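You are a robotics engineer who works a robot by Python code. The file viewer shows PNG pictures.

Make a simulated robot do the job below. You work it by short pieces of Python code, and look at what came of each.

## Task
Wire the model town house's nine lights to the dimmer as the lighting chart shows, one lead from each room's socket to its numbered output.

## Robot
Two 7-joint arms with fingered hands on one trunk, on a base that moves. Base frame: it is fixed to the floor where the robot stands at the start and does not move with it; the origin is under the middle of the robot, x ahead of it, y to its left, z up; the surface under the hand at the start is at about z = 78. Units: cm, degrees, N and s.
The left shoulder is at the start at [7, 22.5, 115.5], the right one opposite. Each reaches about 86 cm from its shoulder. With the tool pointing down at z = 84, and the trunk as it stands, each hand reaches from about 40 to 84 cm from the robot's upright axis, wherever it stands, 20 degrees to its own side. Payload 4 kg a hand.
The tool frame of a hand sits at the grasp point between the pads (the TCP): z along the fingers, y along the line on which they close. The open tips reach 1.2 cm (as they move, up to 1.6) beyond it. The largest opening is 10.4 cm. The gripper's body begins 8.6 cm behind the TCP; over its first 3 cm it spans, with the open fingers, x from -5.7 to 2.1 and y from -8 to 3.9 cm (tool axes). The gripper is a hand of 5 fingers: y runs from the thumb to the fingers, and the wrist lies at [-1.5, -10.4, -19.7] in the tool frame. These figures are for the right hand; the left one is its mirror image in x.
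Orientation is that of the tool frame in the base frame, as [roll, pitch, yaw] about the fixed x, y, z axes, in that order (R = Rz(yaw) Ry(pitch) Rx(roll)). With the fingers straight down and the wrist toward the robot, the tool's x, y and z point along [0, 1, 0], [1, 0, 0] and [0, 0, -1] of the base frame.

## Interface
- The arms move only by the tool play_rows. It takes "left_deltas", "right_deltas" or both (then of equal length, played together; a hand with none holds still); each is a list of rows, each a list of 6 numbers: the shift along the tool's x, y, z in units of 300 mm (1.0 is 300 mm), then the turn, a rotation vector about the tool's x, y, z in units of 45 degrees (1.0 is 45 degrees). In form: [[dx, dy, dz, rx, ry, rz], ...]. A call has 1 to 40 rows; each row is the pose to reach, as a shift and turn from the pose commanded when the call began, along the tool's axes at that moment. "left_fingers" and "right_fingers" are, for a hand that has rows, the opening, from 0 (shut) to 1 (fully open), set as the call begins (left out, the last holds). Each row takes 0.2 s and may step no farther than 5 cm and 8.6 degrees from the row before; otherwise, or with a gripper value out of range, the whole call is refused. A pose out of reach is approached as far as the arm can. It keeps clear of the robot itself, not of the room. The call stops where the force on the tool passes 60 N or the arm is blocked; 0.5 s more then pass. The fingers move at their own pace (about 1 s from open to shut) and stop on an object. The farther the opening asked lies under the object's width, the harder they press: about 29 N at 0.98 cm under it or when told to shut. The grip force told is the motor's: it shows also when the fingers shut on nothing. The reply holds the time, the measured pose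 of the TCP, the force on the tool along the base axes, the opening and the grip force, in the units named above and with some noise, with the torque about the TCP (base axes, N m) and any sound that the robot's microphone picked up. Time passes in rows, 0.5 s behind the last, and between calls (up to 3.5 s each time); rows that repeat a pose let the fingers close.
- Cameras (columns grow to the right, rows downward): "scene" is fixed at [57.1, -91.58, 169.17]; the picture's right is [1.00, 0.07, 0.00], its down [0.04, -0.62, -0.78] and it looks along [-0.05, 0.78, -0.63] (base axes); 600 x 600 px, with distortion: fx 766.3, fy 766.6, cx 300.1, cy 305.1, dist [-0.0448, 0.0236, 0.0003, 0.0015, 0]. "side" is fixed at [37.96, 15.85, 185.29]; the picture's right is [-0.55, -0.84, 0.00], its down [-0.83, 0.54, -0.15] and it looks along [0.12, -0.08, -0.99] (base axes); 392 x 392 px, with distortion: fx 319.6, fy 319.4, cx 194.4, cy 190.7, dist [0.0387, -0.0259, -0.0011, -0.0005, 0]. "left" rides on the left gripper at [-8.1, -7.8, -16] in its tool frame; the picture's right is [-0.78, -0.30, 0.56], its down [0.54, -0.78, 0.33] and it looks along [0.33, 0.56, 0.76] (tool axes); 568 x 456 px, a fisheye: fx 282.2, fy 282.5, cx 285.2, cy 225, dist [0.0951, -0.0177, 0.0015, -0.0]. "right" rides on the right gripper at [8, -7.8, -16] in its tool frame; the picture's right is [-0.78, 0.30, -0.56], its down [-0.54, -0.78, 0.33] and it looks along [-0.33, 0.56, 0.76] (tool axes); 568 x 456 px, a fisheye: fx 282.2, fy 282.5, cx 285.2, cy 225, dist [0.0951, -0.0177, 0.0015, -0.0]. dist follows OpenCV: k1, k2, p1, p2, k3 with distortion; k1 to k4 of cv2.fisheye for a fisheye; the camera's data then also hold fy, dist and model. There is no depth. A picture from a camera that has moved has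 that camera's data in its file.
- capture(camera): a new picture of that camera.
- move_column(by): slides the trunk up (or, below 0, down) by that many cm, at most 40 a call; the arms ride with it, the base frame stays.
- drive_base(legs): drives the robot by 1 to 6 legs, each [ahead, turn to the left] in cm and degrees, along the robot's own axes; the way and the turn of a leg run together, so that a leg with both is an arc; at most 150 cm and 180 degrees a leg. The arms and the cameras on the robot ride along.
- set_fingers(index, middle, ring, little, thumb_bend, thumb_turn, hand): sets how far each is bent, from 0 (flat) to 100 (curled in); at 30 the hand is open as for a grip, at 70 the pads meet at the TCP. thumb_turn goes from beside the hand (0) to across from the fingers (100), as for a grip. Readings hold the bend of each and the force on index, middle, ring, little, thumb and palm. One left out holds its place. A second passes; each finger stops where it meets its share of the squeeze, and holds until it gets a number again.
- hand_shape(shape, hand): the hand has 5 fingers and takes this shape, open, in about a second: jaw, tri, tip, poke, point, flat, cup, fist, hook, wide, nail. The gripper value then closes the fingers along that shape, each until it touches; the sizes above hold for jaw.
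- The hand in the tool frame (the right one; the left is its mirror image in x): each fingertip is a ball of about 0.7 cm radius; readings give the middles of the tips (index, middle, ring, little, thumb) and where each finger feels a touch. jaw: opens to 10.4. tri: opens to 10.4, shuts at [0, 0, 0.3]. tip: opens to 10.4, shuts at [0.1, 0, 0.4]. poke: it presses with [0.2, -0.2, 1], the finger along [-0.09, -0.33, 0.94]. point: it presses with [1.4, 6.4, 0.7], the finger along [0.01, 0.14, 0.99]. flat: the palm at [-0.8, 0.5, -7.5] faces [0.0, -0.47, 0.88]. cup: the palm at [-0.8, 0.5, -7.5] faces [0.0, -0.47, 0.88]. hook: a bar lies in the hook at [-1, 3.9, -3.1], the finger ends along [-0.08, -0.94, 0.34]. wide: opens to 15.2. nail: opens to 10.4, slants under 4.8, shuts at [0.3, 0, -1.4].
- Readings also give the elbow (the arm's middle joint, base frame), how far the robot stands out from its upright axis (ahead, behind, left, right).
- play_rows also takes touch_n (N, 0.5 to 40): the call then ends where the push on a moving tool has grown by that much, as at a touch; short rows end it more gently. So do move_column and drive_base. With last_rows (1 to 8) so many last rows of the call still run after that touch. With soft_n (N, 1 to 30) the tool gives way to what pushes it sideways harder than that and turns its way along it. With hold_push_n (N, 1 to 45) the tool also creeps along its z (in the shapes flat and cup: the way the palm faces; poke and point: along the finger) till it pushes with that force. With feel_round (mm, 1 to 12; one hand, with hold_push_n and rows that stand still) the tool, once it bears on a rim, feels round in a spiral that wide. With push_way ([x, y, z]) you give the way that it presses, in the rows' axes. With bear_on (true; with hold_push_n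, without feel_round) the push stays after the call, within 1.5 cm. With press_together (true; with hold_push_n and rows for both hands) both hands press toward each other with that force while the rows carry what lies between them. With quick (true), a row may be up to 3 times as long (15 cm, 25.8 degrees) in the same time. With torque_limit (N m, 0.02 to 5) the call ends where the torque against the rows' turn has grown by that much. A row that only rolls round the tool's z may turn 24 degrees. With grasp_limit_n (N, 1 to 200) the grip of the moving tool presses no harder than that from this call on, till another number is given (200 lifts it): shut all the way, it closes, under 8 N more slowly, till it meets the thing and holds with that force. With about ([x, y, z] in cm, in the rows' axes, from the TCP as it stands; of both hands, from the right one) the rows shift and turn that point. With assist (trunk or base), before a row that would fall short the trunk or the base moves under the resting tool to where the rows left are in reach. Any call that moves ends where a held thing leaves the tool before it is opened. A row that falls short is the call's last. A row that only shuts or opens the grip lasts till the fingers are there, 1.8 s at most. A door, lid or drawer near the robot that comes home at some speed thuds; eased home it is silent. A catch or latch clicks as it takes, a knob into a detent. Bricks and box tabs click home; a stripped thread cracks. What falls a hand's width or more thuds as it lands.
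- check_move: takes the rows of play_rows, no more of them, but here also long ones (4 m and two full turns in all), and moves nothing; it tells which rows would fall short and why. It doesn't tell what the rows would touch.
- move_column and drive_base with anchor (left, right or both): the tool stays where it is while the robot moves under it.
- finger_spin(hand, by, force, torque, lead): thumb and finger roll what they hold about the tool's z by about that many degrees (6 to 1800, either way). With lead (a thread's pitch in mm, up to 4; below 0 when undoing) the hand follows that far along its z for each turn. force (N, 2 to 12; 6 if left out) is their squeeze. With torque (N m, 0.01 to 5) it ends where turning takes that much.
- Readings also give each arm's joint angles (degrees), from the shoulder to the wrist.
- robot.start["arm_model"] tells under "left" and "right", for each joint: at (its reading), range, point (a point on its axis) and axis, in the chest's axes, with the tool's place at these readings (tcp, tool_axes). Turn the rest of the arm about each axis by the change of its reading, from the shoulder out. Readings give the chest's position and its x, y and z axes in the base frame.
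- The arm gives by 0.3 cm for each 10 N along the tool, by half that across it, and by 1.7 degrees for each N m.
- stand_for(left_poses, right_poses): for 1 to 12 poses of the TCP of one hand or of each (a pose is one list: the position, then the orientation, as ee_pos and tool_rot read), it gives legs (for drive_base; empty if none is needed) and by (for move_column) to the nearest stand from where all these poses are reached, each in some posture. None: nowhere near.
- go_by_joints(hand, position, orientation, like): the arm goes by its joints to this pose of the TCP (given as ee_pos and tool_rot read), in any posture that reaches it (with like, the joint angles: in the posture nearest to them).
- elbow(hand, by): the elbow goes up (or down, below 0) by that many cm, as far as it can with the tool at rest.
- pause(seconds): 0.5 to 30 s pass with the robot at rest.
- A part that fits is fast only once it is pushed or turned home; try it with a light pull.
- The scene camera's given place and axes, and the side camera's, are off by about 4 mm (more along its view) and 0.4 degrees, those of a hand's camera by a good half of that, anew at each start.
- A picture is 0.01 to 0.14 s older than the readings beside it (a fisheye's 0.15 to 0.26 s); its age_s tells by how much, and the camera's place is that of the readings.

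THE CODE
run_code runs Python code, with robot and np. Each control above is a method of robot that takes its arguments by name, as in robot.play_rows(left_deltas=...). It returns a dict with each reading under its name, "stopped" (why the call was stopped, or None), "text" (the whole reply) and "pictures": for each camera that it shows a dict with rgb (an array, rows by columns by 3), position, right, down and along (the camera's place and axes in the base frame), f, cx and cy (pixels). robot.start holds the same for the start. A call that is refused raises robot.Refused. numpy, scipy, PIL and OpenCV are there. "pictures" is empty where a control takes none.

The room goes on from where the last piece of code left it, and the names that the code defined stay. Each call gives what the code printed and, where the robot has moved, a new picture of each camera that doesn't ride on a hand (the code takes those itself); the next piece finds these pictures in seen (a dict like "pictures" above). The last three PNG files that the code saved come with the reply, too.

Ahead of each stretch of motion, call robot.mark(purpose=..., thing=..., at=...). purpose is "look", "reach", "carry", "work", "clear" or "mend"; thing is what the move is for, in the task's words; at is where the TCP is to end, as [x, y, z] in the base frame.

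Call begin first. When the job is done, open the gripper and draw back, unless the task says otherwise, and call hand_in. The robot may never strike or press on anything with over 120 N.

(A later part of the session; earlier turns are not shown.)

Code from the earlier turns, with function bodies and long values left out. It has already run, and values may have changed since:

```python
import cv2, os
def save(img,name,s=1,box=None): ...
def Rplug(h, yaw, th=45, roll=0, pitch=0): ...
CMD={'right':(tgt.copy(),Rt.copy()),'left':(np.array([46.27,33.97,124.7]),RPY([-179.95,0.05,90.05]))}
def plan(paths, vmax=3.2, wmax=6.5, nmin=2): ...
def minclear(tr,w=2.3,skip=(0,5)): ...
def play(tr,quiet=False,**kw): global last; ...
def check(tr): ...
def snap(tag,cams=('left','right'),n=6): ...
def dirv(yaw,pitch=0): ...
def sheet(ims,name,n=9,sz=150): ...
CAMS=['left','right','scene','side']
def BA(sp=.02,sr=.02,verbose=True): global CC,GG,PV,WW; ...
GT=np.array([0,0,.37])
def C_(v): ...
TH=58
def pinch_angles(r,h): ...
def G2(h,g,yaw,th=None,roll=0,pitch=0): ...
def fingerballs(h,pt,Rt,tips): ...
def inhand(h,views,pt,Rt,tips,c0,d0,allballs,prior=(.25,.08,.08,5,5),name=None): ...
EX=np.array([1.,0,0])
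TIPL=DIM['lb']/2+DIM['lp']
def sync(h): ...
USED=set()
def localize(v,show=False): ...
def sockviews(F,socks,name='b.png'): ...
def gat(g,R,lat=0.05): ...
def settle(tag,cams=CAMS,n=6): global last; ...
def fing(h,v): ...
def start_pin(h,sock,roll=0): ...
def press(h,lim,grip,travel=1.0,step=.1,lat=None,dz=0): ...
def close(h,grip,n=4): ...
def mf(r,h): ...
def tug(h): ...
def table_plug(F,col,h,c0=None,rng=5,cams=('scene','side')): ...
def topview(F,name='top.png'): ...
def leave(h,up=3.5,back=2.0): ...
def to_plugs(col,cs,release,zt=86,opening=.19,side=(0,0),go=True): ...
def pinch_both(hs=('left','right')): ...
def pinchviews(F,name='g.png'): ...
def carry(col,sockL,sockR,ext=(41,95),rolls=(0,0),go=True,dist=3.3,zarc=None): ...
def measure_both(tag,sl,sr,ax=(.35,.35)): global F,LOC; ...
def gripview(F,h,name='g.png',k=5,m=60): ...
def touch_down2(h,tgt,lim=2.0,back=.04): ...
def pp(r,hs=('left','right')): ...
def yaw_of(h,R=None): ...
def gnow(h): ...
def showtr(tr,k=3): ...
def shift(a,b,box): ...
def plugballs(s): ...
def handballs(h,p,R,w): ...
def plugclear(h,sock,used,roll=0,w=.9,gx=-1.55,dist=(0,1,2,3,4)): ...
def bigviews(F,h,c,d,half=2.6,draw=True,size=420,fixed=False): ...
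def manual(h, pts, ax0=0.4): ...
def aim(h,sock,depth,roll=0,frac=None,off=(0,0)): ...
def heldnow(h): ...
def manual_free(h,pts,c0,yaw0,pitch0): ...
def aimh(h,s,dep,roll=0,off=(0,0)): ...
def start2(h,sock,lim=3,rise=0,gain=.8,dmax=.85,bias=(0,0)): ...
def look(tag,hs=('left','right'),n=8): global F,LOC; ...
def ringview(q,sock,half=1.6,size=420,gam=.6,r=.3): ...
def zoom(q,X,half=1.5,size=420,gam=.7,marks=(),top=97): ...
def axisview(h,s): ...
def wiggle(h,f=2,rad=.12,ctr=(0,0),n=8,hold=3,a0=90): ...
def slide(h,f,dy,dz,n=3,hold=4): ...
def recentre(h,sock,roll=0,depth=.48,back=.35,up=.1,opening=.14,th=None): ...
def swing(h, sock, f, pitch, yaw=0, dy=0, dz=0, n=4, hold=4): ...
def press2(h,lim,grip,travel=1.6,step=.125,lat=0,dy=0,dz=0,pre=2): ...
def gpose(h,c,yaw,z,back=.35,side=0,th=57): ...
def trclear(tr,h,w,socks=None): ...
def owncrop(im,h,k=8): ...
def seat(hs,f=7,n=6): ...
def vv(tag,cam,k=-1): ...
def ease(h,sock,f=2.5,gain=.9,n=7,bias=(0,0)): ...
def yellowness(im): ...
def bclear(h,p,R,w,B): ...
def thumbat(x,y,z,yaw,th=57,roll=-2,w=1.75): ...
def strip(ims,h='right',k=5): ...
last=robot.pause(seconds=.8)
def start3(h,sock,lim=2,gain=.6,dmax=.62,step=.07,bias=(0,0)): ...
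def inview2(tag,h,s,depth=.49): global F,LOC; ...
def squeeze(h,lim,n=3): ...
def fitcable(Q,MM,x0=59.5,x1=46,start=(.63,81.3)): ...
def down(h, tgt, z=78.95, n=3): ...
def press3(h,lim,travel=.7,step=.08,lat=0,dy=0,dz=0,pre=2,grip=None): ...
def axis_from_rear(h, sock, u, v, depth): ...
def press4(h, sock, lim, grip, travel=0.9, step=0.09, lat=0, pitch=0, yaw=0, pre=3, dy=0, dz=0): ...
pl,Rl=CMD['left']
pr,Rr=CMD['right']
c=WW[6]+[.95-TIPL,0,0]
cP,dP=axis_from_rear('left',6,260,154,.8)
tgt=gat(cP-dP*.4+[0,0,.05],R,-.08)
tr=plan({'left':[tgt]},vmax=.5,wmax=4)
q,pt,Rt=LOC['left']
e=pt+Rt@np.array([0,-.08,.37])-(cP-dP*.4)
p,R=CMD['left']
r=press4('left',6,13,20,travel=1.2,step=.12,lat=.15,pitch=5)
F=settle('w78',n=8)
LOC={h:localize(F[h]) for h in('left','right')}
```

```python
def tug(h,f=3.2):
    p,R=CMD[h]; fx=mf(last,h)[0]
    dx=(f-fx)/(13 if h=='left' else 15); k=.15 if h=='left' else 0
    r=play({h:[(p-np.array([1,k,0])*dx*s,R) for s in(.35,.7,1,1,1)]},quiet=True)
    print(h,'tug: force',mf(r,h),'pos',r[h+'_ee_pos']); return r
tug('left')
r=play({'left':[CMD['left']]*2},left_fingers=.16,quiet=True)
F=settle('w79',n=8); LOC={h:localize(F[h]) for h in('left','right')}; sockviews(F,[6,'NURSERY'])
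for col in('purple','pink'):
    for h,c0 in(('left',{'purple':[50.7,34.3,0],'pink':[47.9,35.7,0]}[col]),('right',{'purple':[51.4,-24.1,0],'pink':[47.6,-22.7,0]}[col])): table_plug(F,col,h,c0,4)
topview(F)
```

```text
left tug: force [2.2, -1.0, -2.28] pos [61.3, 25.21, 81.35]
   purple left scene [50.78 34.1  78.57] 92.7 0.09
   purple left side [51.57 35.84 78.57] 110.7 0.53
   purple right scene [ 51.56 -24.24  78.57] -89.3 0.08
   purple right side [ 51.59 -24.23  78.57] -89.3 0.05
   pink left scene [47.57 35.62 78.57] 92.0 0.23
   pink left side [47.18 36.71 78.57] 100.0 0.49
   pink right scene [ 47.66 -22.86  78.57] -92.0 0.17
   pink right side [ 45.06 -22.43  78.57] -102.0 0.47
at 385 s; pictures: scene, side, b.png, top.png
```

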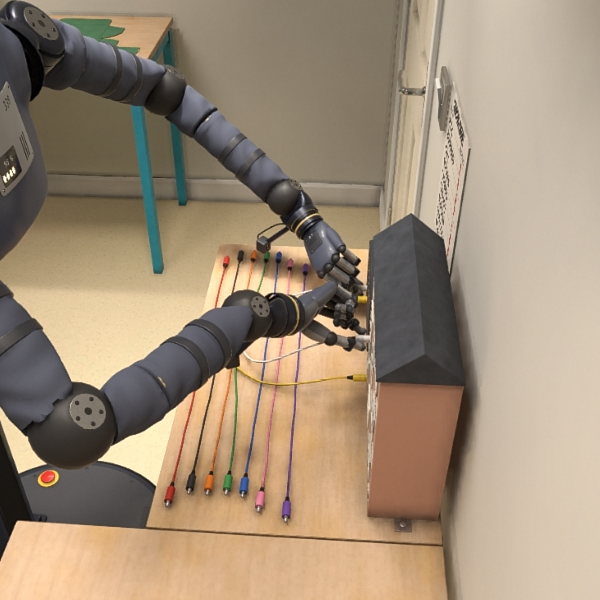

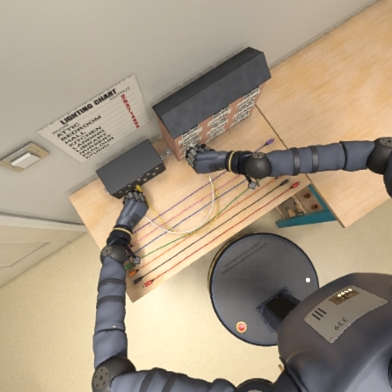

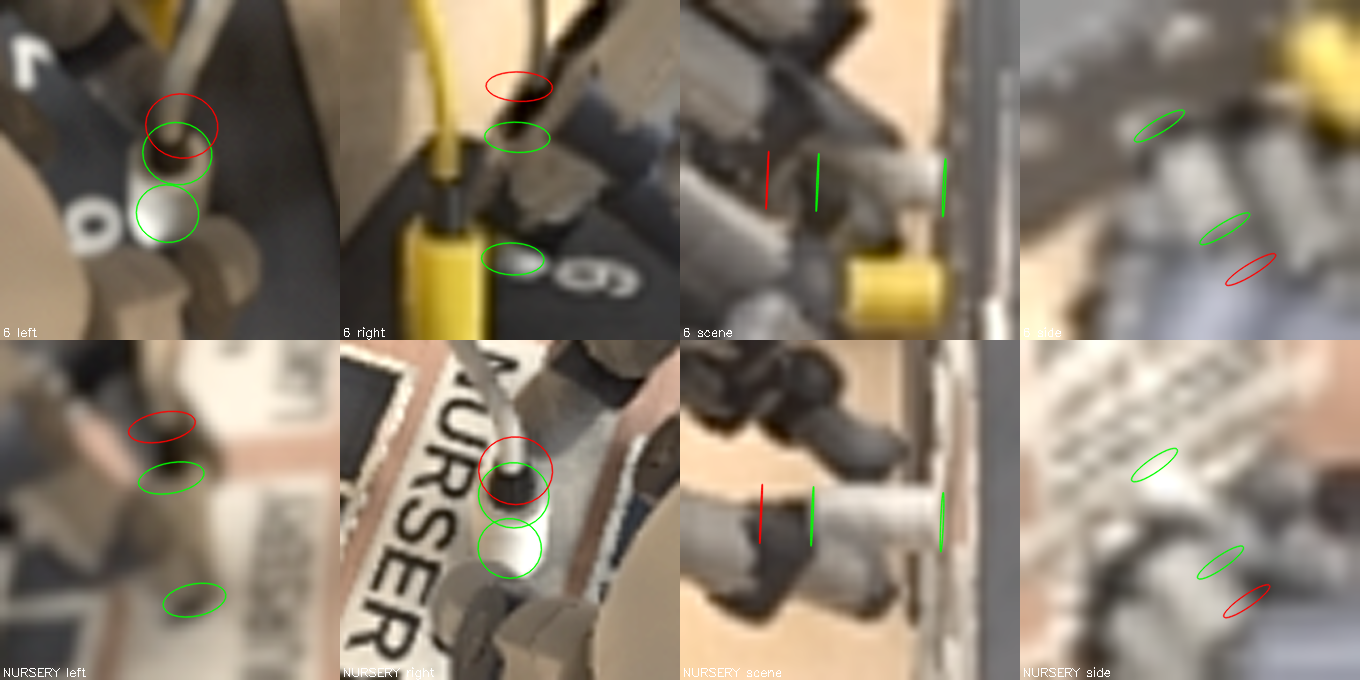

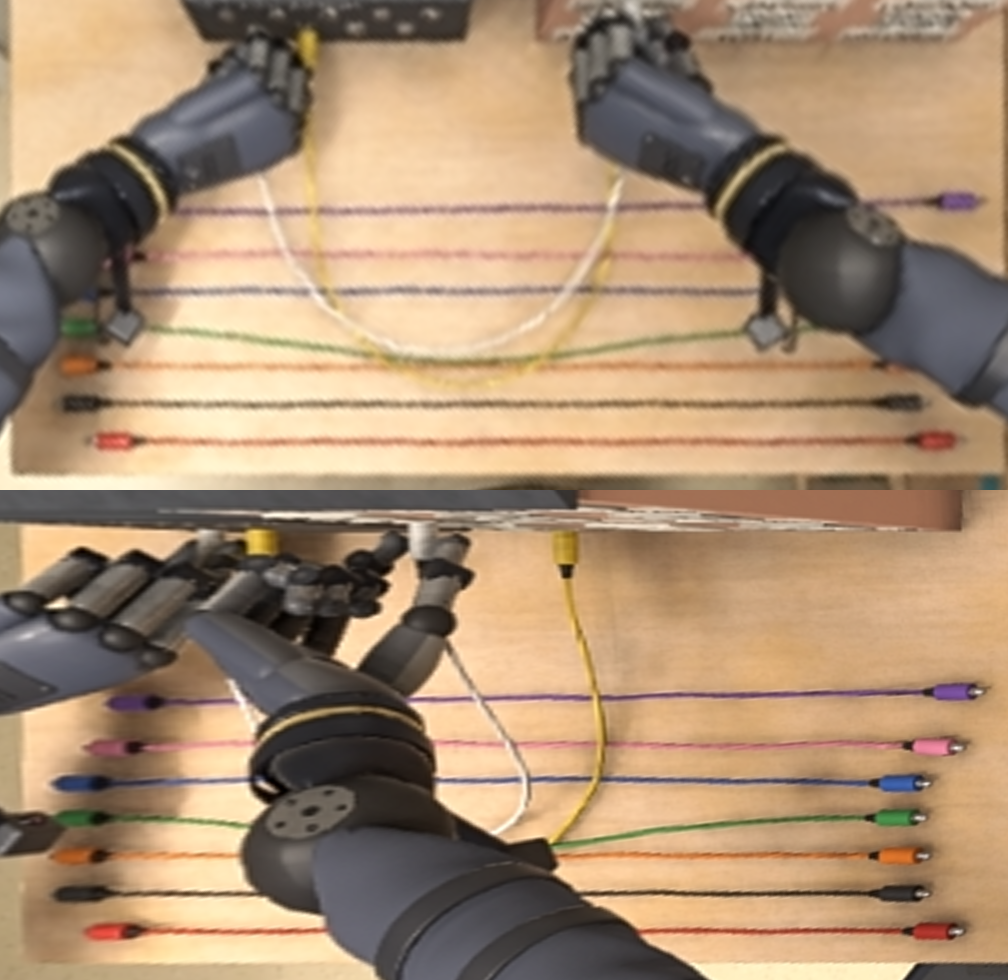

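```python
def gpose(h,c,yaw,z,back=.35,side=0,th=58):
    R=Rplug(h,yaw,th,0); g=np.array([c[0],c[1],0.])-dirv(yaw)*back; p=g-R@(GT+[0,-.08-side,0]); p[2]=z; return p,R
def to_plugs(col,cs,opening=.16,side=(0,0),go=True,zt=(86,86),ups=(3.2,3.2),zh=79.6,mids=None):
    W={}
    for k,(h,sg) in enumerate((('left',1),('right',-1))):
        c,yaw=cs[h]; p,R=CMD[h]; g=gpose(h,c,yaw,zh,side=side[k])
        w=[(p+[-.3,0,1.2],R),(p+[-2.2,sg*.3,ups[k]],R)]; p1=w[-1][0]; zm=max(zt[k],(p1[2]+83)/2+.5)
        mid=np.array([min((p1[0]+g[0][0])/2,55.5),p1[1]*.42+g[0][1]*.58,zm]) if mids is None or mids[k] is None else np.array(mids[k],float)
        w+=[(mid,Rplug(h,sg*55,TH-2)),(g[0]+[0,0,2.6],g[1]),g]; W[h]=w
    tr=plan(W,vmax=2.6,wmax=6.5)
    for h in tr: tr[h]=tr[h]+[tr[h][-1]]
    c=check(tr); print(len(tr['left']),minclear(tr,1.7),c,[trclear({h:tr[h][3:]},h,1.7) for h in tr])
    if 'every row' not in c or not go: return tr
    robot.mark(purpose='reach',thing=f'the {col} lead',at=list(tr['right'][-1][0]))
    return play(tr,left_fingers=opening,right_fingers=opening,grasp_limit_n=3.5)
sync('left'); sync('right')
CS={'left':([50.78,34.1],91),'right':([51.57,-24.24],-89.3)}
tr=to_plugs('purple',CS,opening=.17,side=(.15,.05),go=False)
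```

```text
24 {'left': {'dimmer': (2.04, 11, 0), 'table': (1.29, 1, 22)}, 'right': {'house': (2.35, 1, 0), 'table': (1.29, 1, 22)}} every row is in reach [(2.06, 6, 'cable', 20), (2.11, 'NURSERY', 'cable', 2)]
at 385 s; pictures: scene, side
```

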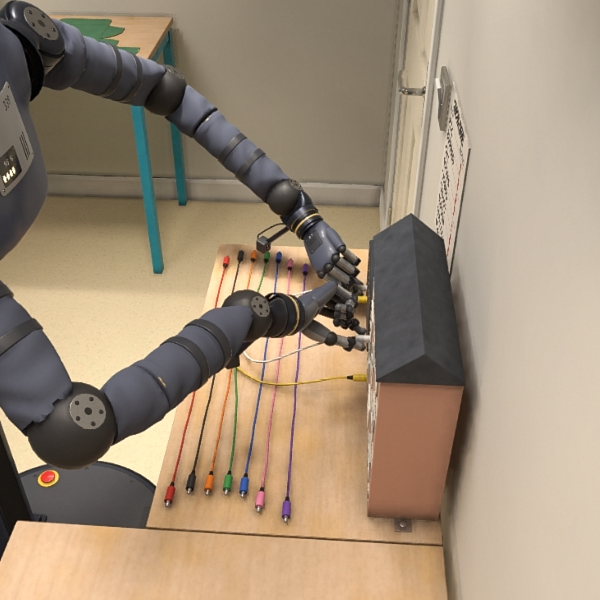

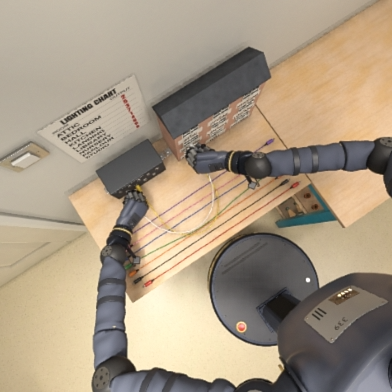

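```python
r=to_plugs('purple',CS,opening=.17,side=(.15,.05))
def rel_plug(h,c,yaw):
    # where the lying plug is, as the hand's own camera sees it: shift across and up from the expected place
    q=LOC[h][0]; c=np.array([c[0],c[1],78.57]); d=dirv(yaw); pt,Rt=LOC[h][1:]; balls=fingerballs(h,pt,Rt,F[h]['tips'])
    c2,d2,im=inhand(h,[(q,2)],pt,Rt,F[h]['tips'],c,d,balls,prior=(.03,.4,.25,5,.5))
    return c2,np.degrees(np.arctan2(d2[1],d2[0])),im
def hover_look(tag,cs):
    global F,LOC
    F=settle(tag,n=8); LOC={h:localize(F[h]) for h in('left','right')}; out={}; ims=[]
    for h in cs:
        c,yaw,im=rel_plug(h,*cs[h]); out[h]=(c,yaw); ims+=im
        print('  ',h,'plug',c.round(2),round(yaw,1),'tool',LOC[h][1].round(2),'cmd',CMD[h][0].round(2),'meas',last[h+'_ee_pos'])
    sheet(ims,'a.png',4,300); pinchviews(F); return out
RP=hover_look('p0',CS)
```

```text
24 {'left': {'dimmer': (2.04, 11, 0), 'table': (1.29, 1, 22)}, 'right': {'house': (2.35, 1, 0), 'table': (1.29, 1, 22)}} every row is in reach [(2.06, 6, 'cable', 20), (2.11, 'NURSERY', 'cable', 2)]
t 390.6 stopped: None
  left [51.11 33.25 79.63] err [ 0.09 -0.19  0.03] [ 0.1  0.1 -0.1] F [-0.3, 0.6, 0.1] T [0.04, 0.01, 0.01] w 1.83 g 0.1 ff 0.0 0.0 tips [0.07, 1.6, 0.4] [-0.01, -1.66, 0.34] q [ 14  23 -41  86 -39 -82  26]
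  right [ 51.74 -23.49  79.69] err [0.05 0.08 0.09] [-0.1 -0.1  0.2] F [-0.2, 0.0, 0.2] T [0.0, -0.01, 0.01] w 2.02 g 0.1 ff 0.1 0.0 tips [0.11, 1.56, 0.39] [0.0, -1.73, 0.32] q [ 20  14 -53  80 -40 -90  29]
  > left joints allow a turn about the tool's z of: [150.0, -90.0]
  > right joints allow a turn about the tool's z of: [70.0, -140.0]
  inhand left ax,lat,up,yaw,pitch [ 0.03  0.01  0.01  3.32 -0.11] sd [0.03 0.02 0.01 0.55 0.31]
   left plug [50.79 34.13 78.58] 87.7 tool [51.15 33.26 79.68] cmd [51.02 33.44 79.6 ] meas [51.11, 33.25, 79.63]
  inhand right ax,lat,up,yaw,pitch [ 0.03  0.05 -0.02  2.12  0.23] sd [0.03 0.01 0.01 0.37 0.22]
   right plug [ 51.62 -24.27  78.55] -87.2 tool [ 51.71 -23.55  79.6 ] cmd [ 51.69 -23.57  79.6 ] meas [51.74, -23.5, 79.69]
at 391 s; pictures: scene, side, a.png, g.png
```

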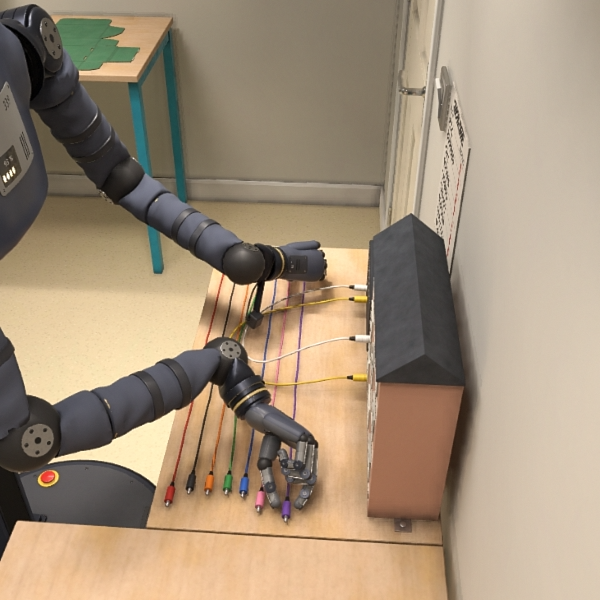

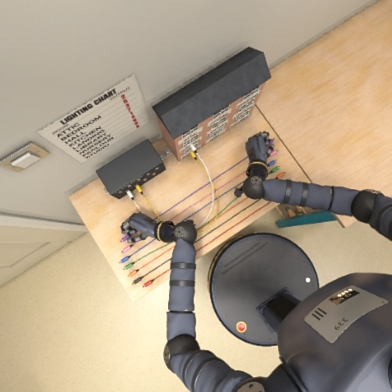

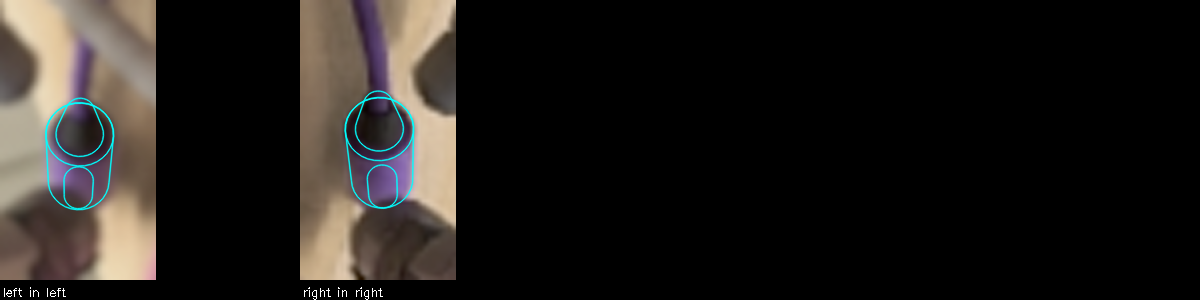

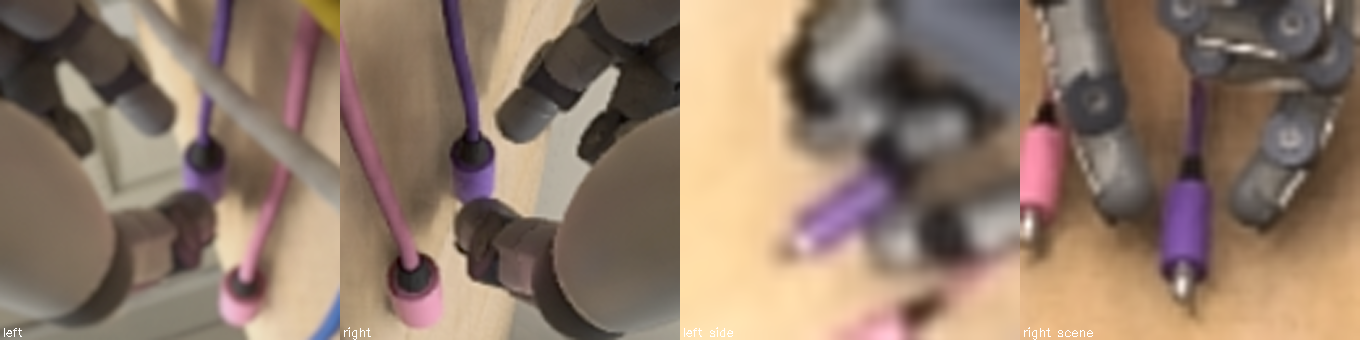

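```python
def ff2(r,h): return r[h+'_finger forces'][0],r[h+'_finger forces'][4]
def descend(RP,cs,side=(0,0),z=78.95):
    tr={}
    for k,h in enumerate(('left','right')):
        if h not in RP: continue
        sync(h); c,yw=RP[h]; p,R=gpose(h,c,cs[h][1],z+(c[2]-78.57)*.5,side=side[k]); p0=CMD[h][0]
        tr[h]=[(np.r_[p0[:2]+(p[:2]-p0[:2])*a,p0[2]+(p[2]-p0[2])*b],R) for a,b in((.7,.35),(1,.7),(1,.92),(1,1))]
    r=play(tr,quiet=True)
    for h in tr: print(h,'down',r[h+'_ee_pos'],'ff',ff2(r,h),'F',r[h+'_wrist_force'],'ang',pinch_angles(r,h))
    return r
def close2(hs,dz={},lim=3.5,dp={}):
    tr={h:[(CMD[h][0]+[0,0,dz.get(h,0)]+np.array(dp.get(h,(0,0,0))),CMD[h][1])]*5 for h in hs}
    r=play(tr,grasp_limit_n=lim,quiet=True,**{h+'_fingers':0.0 for h in hs}); pp(r,hs); return r
def strip2(rows_,k=4,name='g.png'):
    out=[]
    for h,ims in rows_:
        o=[owncrop(a,h,k) for a in ims]; u=(32 if h=='left' else 35)*k
        for im in o: cv2.line(im,(u,0),(u,70*k),(0,255,0),1)
        out+=o
    save(np.hstack(out),name)
r=descend(RP,CS,(.05,0))
F=snap('p1',('left','right'),6); strip2([(h,[F[h]['rgb']]) for h in('left','right')],6)
```

```text
left down [50.8, 33.48, 78.94] ff (0.0, 0.0) F [-0.3, 0.6, 1.0] ang None
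right down [51.69, -23.76, 78.98] ff (0.0, 0.0) F [0.1, -0.7, 0.1] ang None
at 392 s; pictures: scene, side, g.png
```

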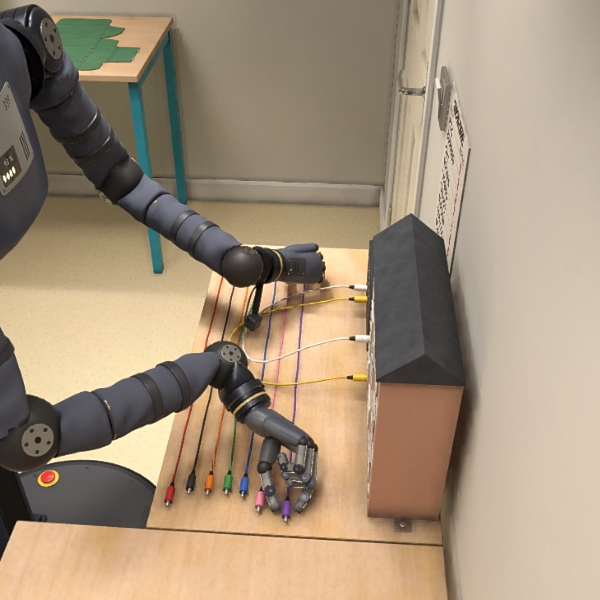

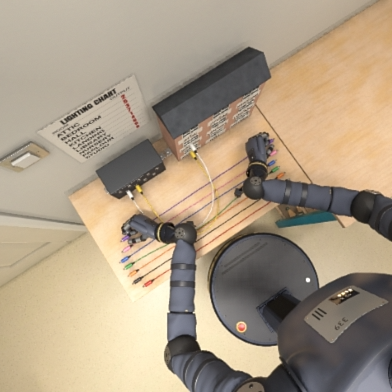

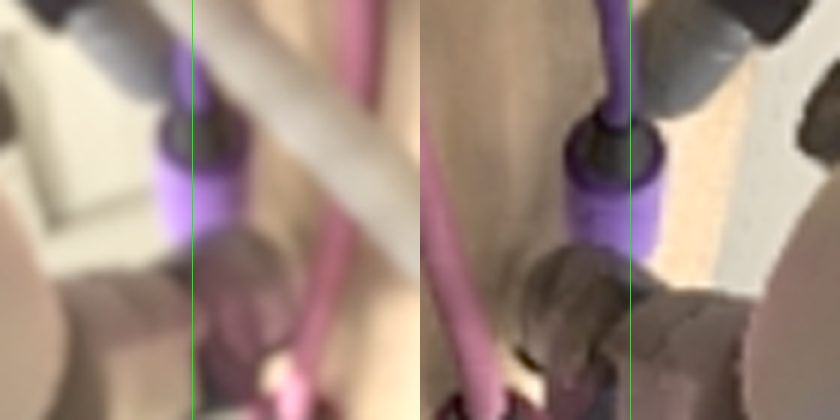

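```python
r=close2(('left','right'),dz={'left':-.05,'right':-.08})
F0=F; F=snap('p2',('left','right'),6); strip2([(h,[F0[h]['rgb'],F[h]['rgb']]) for h in('left','right')],5)
```

```text
left pos [50.8, 33.46, 78.94] w 0.61 g 3.8 ff 4.1 2.8 ang [22, 2] tips [-0.12, 1.02, 0.37] [-0.05, -1.3, 0.35] F [0.06, -0.2, 1.37] None
right pos [51.77, -23.55, 78.84] w 0.99 g 3.7 ff 5.5 3.0 ang [35, 11] tips [0.1, 1.19, 0.43] [0.06, -1.04, 0.17] F [0.73, -0.52, 2.71] None
at 394 s; pictures: scene, side, g.png
```

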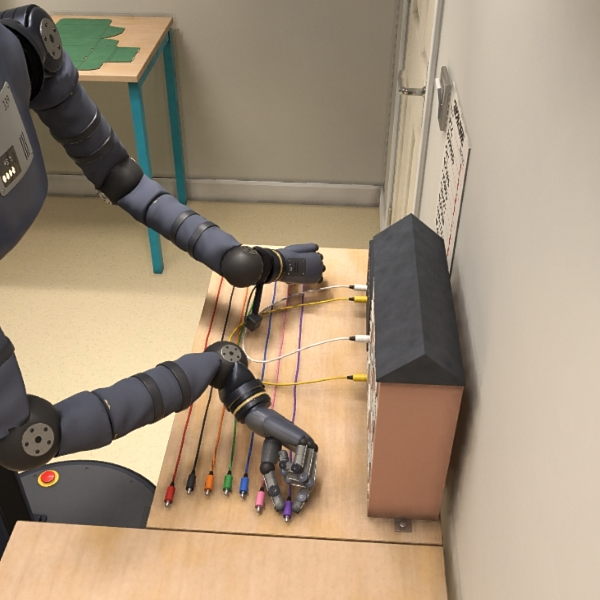

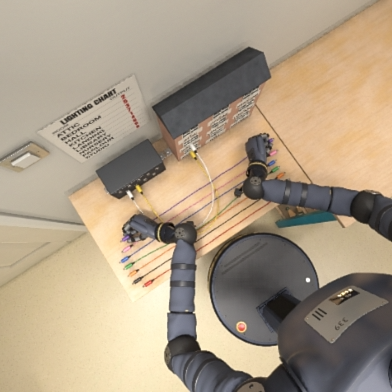

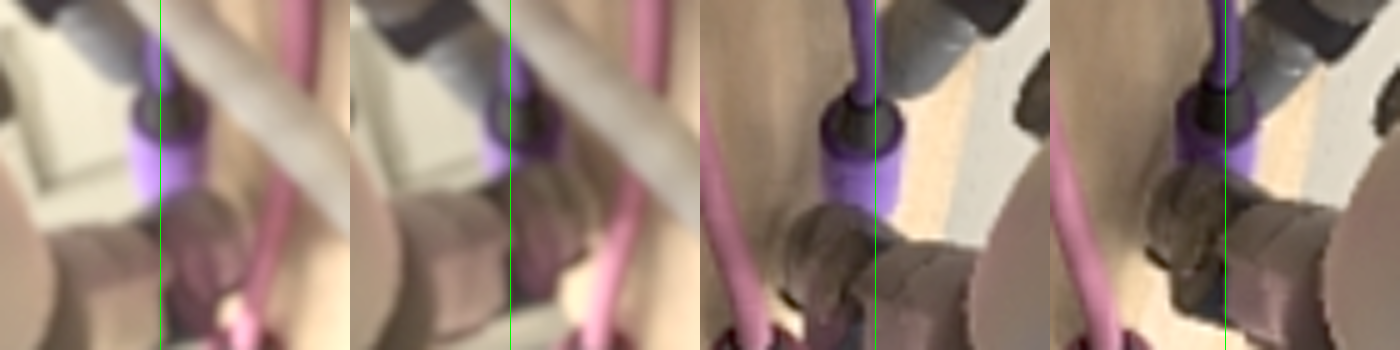

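```python
def lift2(lim=9):
    tr={}
    for h,sg in(('left',1),('right',-1)):
        p,R=CMD[h]; tr[h]=[(p+[0,-sg*a,b],R) for a,b in((.08,.3),(.35,.9),(.75,1.7))]
    r=play(tr,grasp_limit_n=lim,quiet=True); pp(r); return all(min(ff2(r,h))>2.5 for h in tr)
def carry_plan(sL,sR,ext=(39,95.5),rolls=(0,0),dist=3.15,inw=(1.3,4.0),zarc=None,yaw_e=66,pre=None,vmax=2.6):
    W={}
    for k,(h,sg,s) in enumerate((('left',1,sL),('right',-1,sR))):
        g=gnow(h); y0=yaw_of(h); e=WW[s]+[-dist,0,.28]; xe=min(ext[0],g[0]); ze=ext[1]; ye=g[1]-sg*inw[k]; zt=max(ze+2.5,e[2]+2.5) if zarc is None else max(zarc,e[2]+1.5); ro=rolls[k]
        last2=e+[-4.2,sg*.5,min(6.5,(zt-e[2])*.42)] if pre is None or pre[k] is None else e+pre[k]
        W[h]=[G2(h,[g[0]*.72+xe*.28,g[1]-sg*inw[k]*.35,g[2]*.65+ze*.35],y0*.65+sg*yaw_e*.35),G2(h,[xe,ye,ze],sg*yaw_e),
              G2(h,[xe*.75+e[0]*.25,ye*.52+e[1]*.48,zt],sg*40,roll=ro*.3),G2(h,last2,sg*5,roll=ro*.9),G2(h,e,0,roll=ro)]
    tr=plan(W,vmax=vmax,wmax=5.8)
    for h in tr: tr[h].append(tr[h][-1])
    c=check(tr); print(len(tr['left']),minclear(tr,.7),c,[trclear(tr,h,.7) for h in tr]); return tr,'every row' in c
robot.mark(purpose='carry',thing='the purple lead, to output 8 and the studio socket',at=list(G2('left',WW[8]+[-3.15,0,.28],0)[0]))
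ok=lift2()
tr,ok2=carry_plan(8,'STUDIO',rolls=(4,0)); showtr(tr)
F0=F; F=snap('p3',('left','right'),6); strip2([(h,[F0[h]['rgb'],F[h]['rgb']]) for h in('left','right')],5)
```

```text
left pos [50.85, 32.81, 80.73] w 0.78 g 3.9 ff 3.7 3.7 ang [7, 11] tips [-0.12, 1.02, 0.37] [-0.05, -1.2, 0.32] F [0.6, -0.8, -0.4] None
right pos [51.43, -22.86, 80.52] w 1.0 g 3.9 ff 3.7 3.6 ang [10, 8] tips [0.06, 1.14, 0.35] [-0.02, -1.09, 0.33] F [-0.3, -0.1, 0.0] None
29 {'left': {'dimmer': (3.77, 1, 27), 'table': (3.13, 1, 27)}, 'right': {'house': (3.77, 1, 27), 'roof': (3.5, 11, 27), 'table': (3.1, 1, 0)}} every row is in reach [(1.07, 7, 'cable', 27), (7.56, 'KITCHEN', 'cable', 0)]
0 [50.4 33.  81.3] 90 [ 51.2 -22.9  81.2] -88 span 55.9
3 [48.3 32.7 84.7] 84 [ 48.9 -22.   84.7] -83 span 54.7
6 [44.2 32.3 89.5] 77 [ 44.6 -20.9  89.2] -76 span 53.3
9 [39.4 31.9 94.5] 69 [ 39.5 -19.7  94.1] -69 span 51.7
12 [40.5 29.4 97.1] 55 [ 40.5 -17.2  98.7] -55 span 46.7
15 [44.9 24.8 97.9] 37 [ 44.9 -14.  100.9] -37 span 38.9
18 [50.1 21.3 94.2] 19 [ 50.1 -11.6 100.4] -19 span 33.4
21 [54.9 19.1 88.9] 6 [ 54.8 -10.   99.6] -6 span 31.1
24 [58.  18.6 84.7] 2 [58.  -9.5 99. ] -2 span 31.5
27 [59.9 18.5 81.4] 0 [59.9 -9.4 98.4] 0 span 32.6
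28 [59.9 18.5 81.4] 0 [59.9 -9.4 98.4] 0 span 32.6
at 395 s; pictures: scene, side, g.png
```

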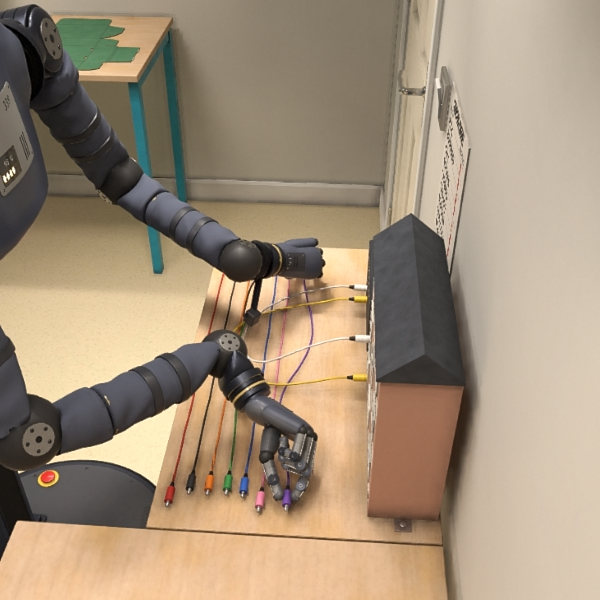

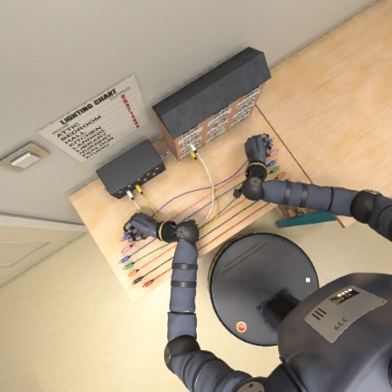

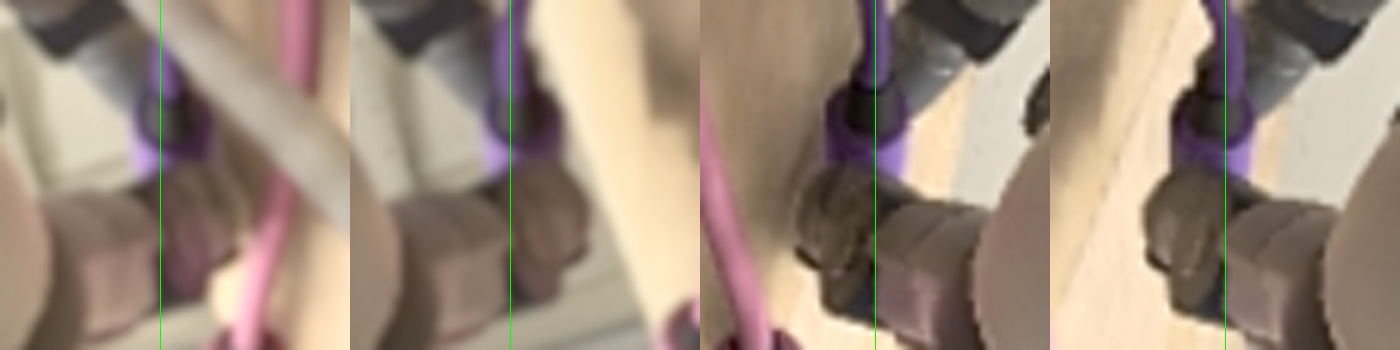

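```python
def extract(ext=(37.5,97),inw=(.4,2.0),yaw_e=68,lim=14,vmax=2.3):
    W={}
    for k,(h,sg) in enumerate((('left',1),('right',-1))):
        g=gnow(h); y0=yaw_of(h); xe=min(ext[0],g[0]); ze=ext[1]
        W[h]=[G2(h,[g[0]*.62+xe*.38,g[1]-sg*inw[k]*.35,g[2]*.66+ze*.34],y0*.62+sg*yaw_e*.38),G2(h,[xe,g[1]-sg*inw[k],ze],sg*yaw_e)]
    tr=plan(W,vmax=vmax,wmax=5.5); c=check(tr); print(len(tr['left']),c)
    if 'every row' not in c: return None
    r=play(tr,grasp_limit_n=lim,quiet=True); pp(r); print([np.round(r[h+'_joint angles']) for h in tr]); return r
r=extract()
F0=F; F=snap('p4',CAMS,4); strip2([(h,[F0[h]['rgb'],F[h]['rgb']]) for h in('left','right')],5); save(np.hstack([F['left']['rgb'],F['right']['rgb']]),'h.png')
```

```text
12 every row is in reach
left pos [37.32, 32.39, 97.07] w 0.8 g 6.2 ff 5.7 5.7 ang [0, 10] tips [-0.12, 1.02, 0.37] [-0.01, -1.29, 0.21] F [0.5, -0.7, -0.4] None
right pos [37.33, -21.04, 97.12] w 0.74 g 6.1 ff 5.7 5.8 ang [4, 10] tips [0.06, 1.14, 0.35] [-0.02, -1.09, 0.33] F [0.5, 0.4, 0.0] None
[array([ -8.,  53., -38., 144., -32., -91.,  13.]), array([   0.,   26.,  -52.,  138.,  -49., -100.,   -4.])]
at 398 s; pictures: scene, side, g.png, h.png
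```

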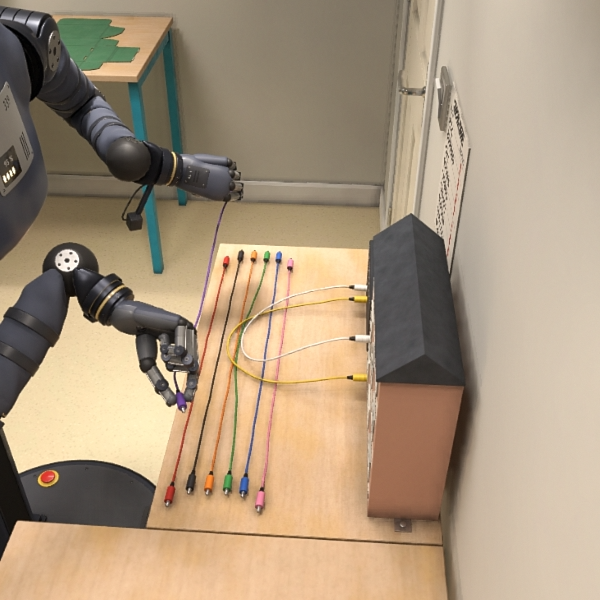

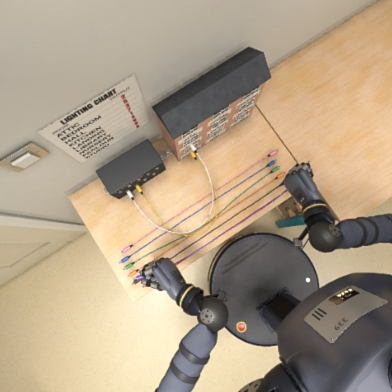

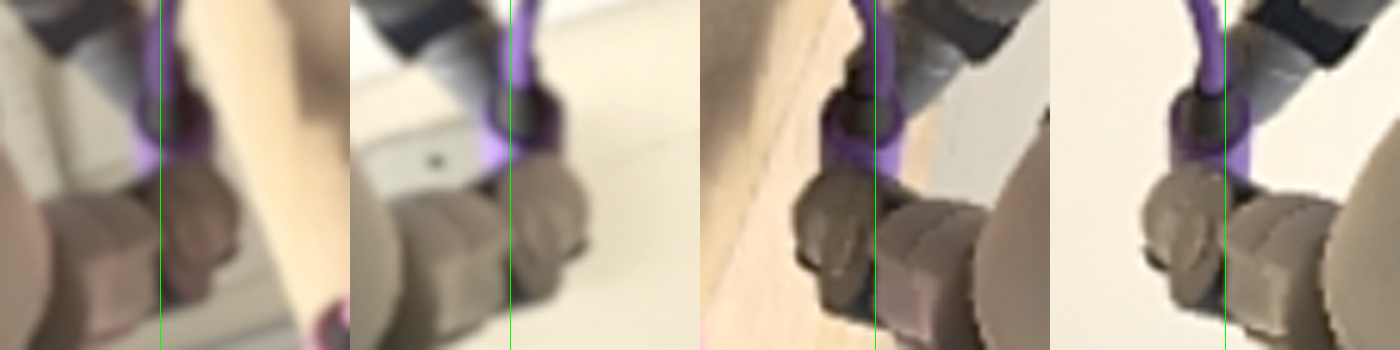

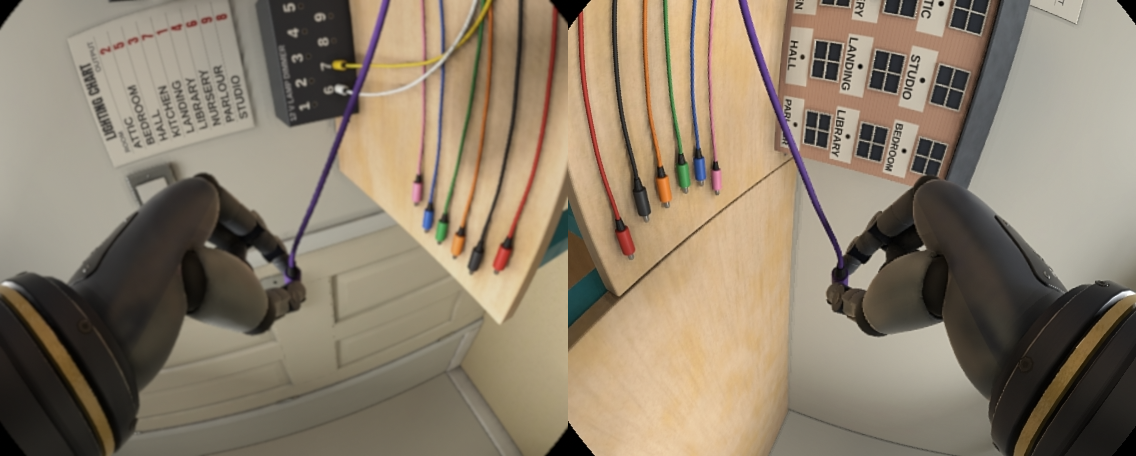

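```python
import inspect
s=inspect.getsource(carry_plan); print(s[:900])
F=snap('st0',CAMS,4)
save(np.hstack([F['scene']['rgb'],cv2.resize(F['side']['rgb'],(600,600))]),'a.png')
save(np.hstack([F['left']['rgb'],F['right']['rgb']]),'b.png')
print(gnow('left'),gnow('right'),yaw_of('left'),yaw_of('right'))
```

```text
[37.5        32.62776823 97.        ] [ 37.5        -21.16941439  97.        ] 68.0 -68.0
at 398 s; pictures: a.png, b.png
```

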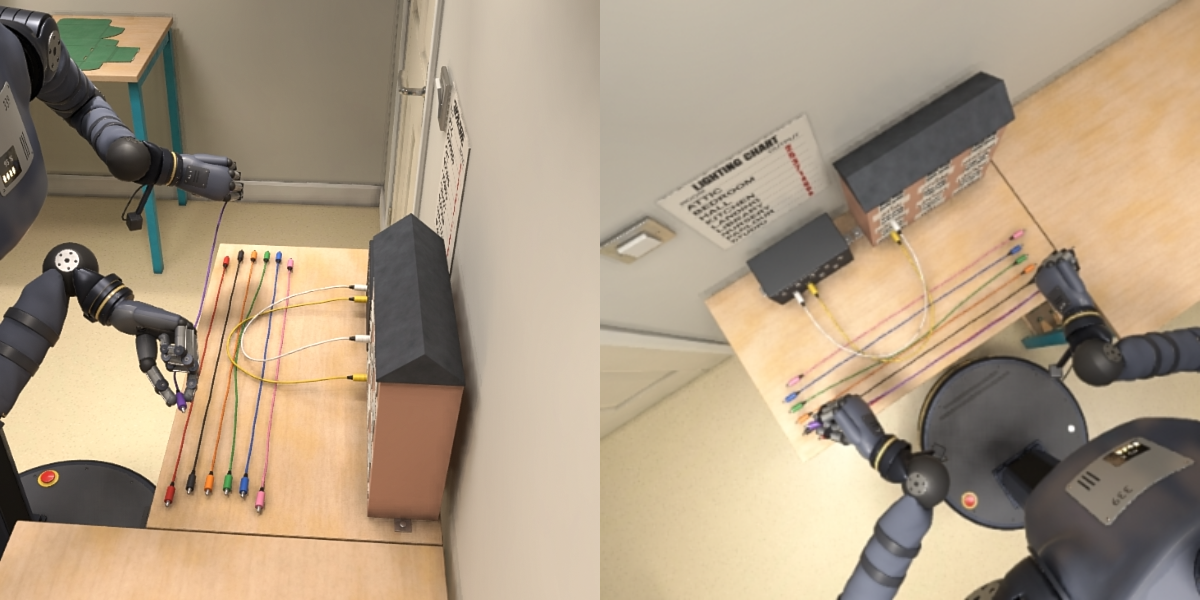

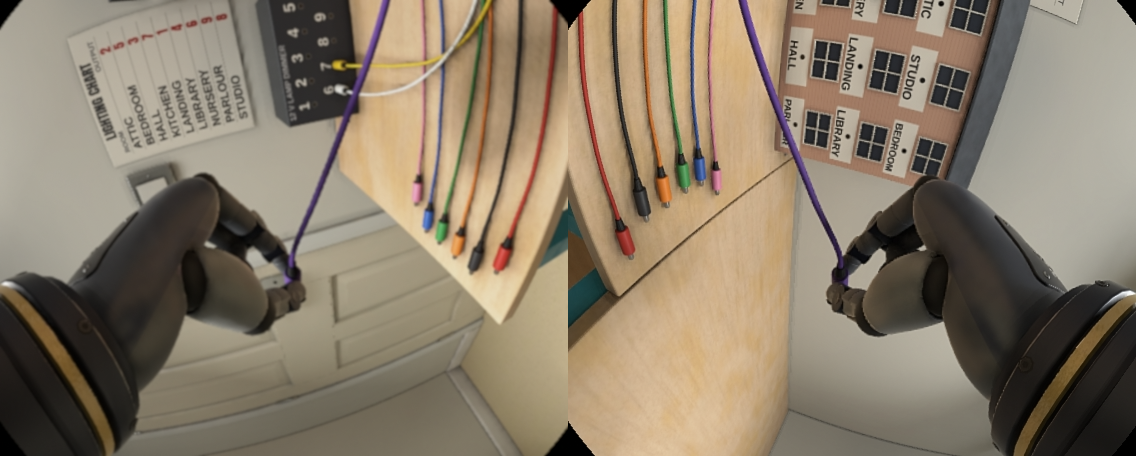

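```python
def carry2_plan(sL,sR,rolls=(0,0),dist=3.15,pre=None,vmax=2.6,zts=(None,None),mid=None):
    W={}
    for k,(h,sg,s) in enumerate((('left',1,sL),('right',-1,sR))):
        g=gnow(h); e=WW[s]+[-dist,0,.28]; xe,ye,ze=g; ro=rolls[k]
        zt=zts[k] if zts[k] is not None else max(ze*.8+e[2]*.2+.5,e[2]+2.0)
        last2=e+[-4.2,sg*.5,min(6.5,(zt-e[2])*.42)] if pre is None or pre[k] is None else e+pre[k]
        m=[xe*.72+e[0]*.28,ye*.52+e[1]*.48,zt] if mid is None or mid[k] is None else mid[k]
        W[h]=[G2(h,m,sg*40,roll=ro*.3),G2(h,last2,sg*5,roll=ro*.9),G2(h,e,0,roll=ro)]
    tr=plan(W,vmax=vmax,wmax=5.8)
    for h in tr: tr[h].append(tr[h][-1])
    c=check(tr); print(len(tr['left']),minclear(tr,.7),c,[trclear(tr,h,.7) for h in tr]); return tr,'every row' in c
tr,ok=carry2_plan(8,'STUDIO',rolls=(4,0))
for (a,Ra),(b,Rb) in zip(tr['left'],tr['right']): print((a+Ra@GT).round(1),(b+Rb@GT).round(1),round(np.linalg.norm(a-b),1))
print(plugclear('left',8,USED,roll=4),plugclear('right','STUDIO',USED))
```

```text
18 {'left': {'dimmer': (3.77, 1, 16), 'table': (3.13, 1, 16)}, 'right': {'house': (3.77, 1, 16), 'roof': (3.5, 11, 16)}} every row is in reach [(1.07, 7, 'cable', 16), (9,)]
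[37.9 32.  96.9] [ 37.9 -20.6  97.5] 52.0
[38.6 31.1 96.7] [ 38.6 -19.9  98.1] 50.5
[39.4 30.1 96.4] [ 39.4 -19.1  98.8] 48.7
[40.4 29.  96. ] [ 40.4 -18.1  99.4] 46.7
[41.6 27.8 95.4] [ 41.6 -17.1 100. ] 44.7
[42.9 26.5 94.8] [ 42.9 -16.1 100.4] 42.6
[44.5 25.3 94. ] [ 44.4 -15.  100.4] 40.4
[46.3 23.9 93.1] [ 46.3 -13.9 100.3] 38.2
[48.4 22.5 92. ] [ 48.3 -12.7 100.2] 35.9
[50.5 21.1 90.7] [ 50.5 -11.7  99.9] 33.9
[52.6 20.  89.3] [ 52.5 -10.8  99.7] 32.4
[54.5 19.3 87.9] [ 54.4 -10.1  99.4] 31.5
[56.  18.9 86.5] [56.  -9.8 99.2] 31.3
[57.3 18.7 85.1] [57.3 -9.6 99. ] 31.5
[58.4 18.6 83.6] [58.4 -9.4 98.8] 31.8
[59.3 18.5 82.4] [59.2 -9.4 98.6] 32.2
[59.9 18.5 81.4] [59.9 -9.4 98.4] 32.6
[59.9 18.5 81.4] [59.9 -9.4 98.4] 32.6
(0.64, 7, 'body', 49) (9, None, None, None)
at 398 s; pictures: scene, side
```

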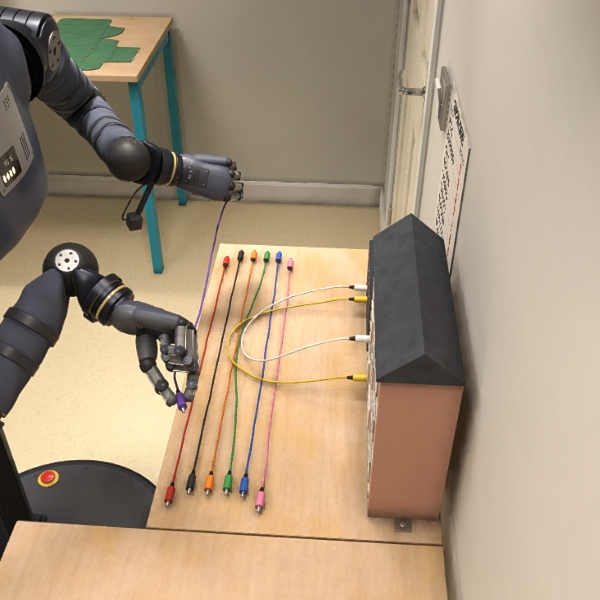

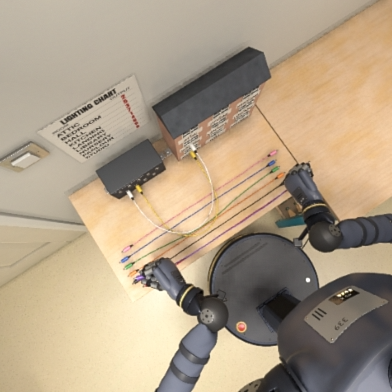

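```python
robot.mark(purpose='carry',thing='the purple lead, to output 8 and the studio socket',at=list(tr['right'][-1][0]))
r=play(tr,quiet=True); pp(r)
measure_both('pu1',8,'STUDIO')
save(np.vstack([bigviews(F,h,*heldnow(h)) for h in('left','right')]),'c.png')
```

```text
left pos [59.74, 18.43, 81.6] w 0.67 g 6.2 ff 5.4 5.5 ang [-10, 11] tips [-0.12, 1.02, 0.37] [-0.13, -1.21, 0.4] F [-0.8, 0.2, -0.4] None
right pos [59.75, -9.28, 98.75] w 0.75 g 6.0 ff 5.7 5.7 ang [9, 18] tips [0.06, 1.14, 0.35] [-0.02, -1.09, 0.33] F [-0.4, -0.4, -0.3] None
  localize left [ 0.06 -0.07 -0.03  0.04 -0.01 -0.05] 8 pts, median err 0.18 max 0.8
  localize right [ 0.05  0.02  0.01 -0.03 -0.01  0.07] 28 pts, median err 0.15 max 0.5
  inhand left ax,lat,up,yaw,pitch [ 0.25 -0.01  0.01  0.01  0.01] sd [0.02 0.04 0.04 0.3  0.3 ]
  inhand left ax,lat,up,yaw,pitch [-0.01  0.06 -0.07  0.26  4.01] sd [0.01 0.01 0.01 0.42 0.33]
   left ax 0.6 c [60.53 18.52 81.04] d [ 0.998 -0.003  0.069] tip [62.68 18.51 81.19]
    left tool [59.64 18.47 81.49] cmd [59.6  18.45 81.58] meas [59.73, 18.45, 81.59] tip-socket [-0.38  0.05  0.08]
  inhand right ax,lat,up,yaw,pitch [-0.04  0.05  0.06  0.17  0.15] sd [0.02 0.04 0.03 0.3  0.3 ]
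  inhand right ax,lat,up,yaw,pitch [-0.    0.02 -0.06  0.24  2.82] sd [0.01 0.01 0.01 0.39 0.3 ]
   right ax 0.31 c [60.34 -9.2  98.3 ] d [0.999 0.005 0.045] tip [62.48 -9.19 98.4 ]
    right tool [59.73 -9.27 98.75] cmd [59.55 -9.35 98.62] meas [59.75, -9.29, 98.73] tip-socket [-0.53  0.16  0.25]
at 402 s; pictures: scene, side, a.png, c.png
```

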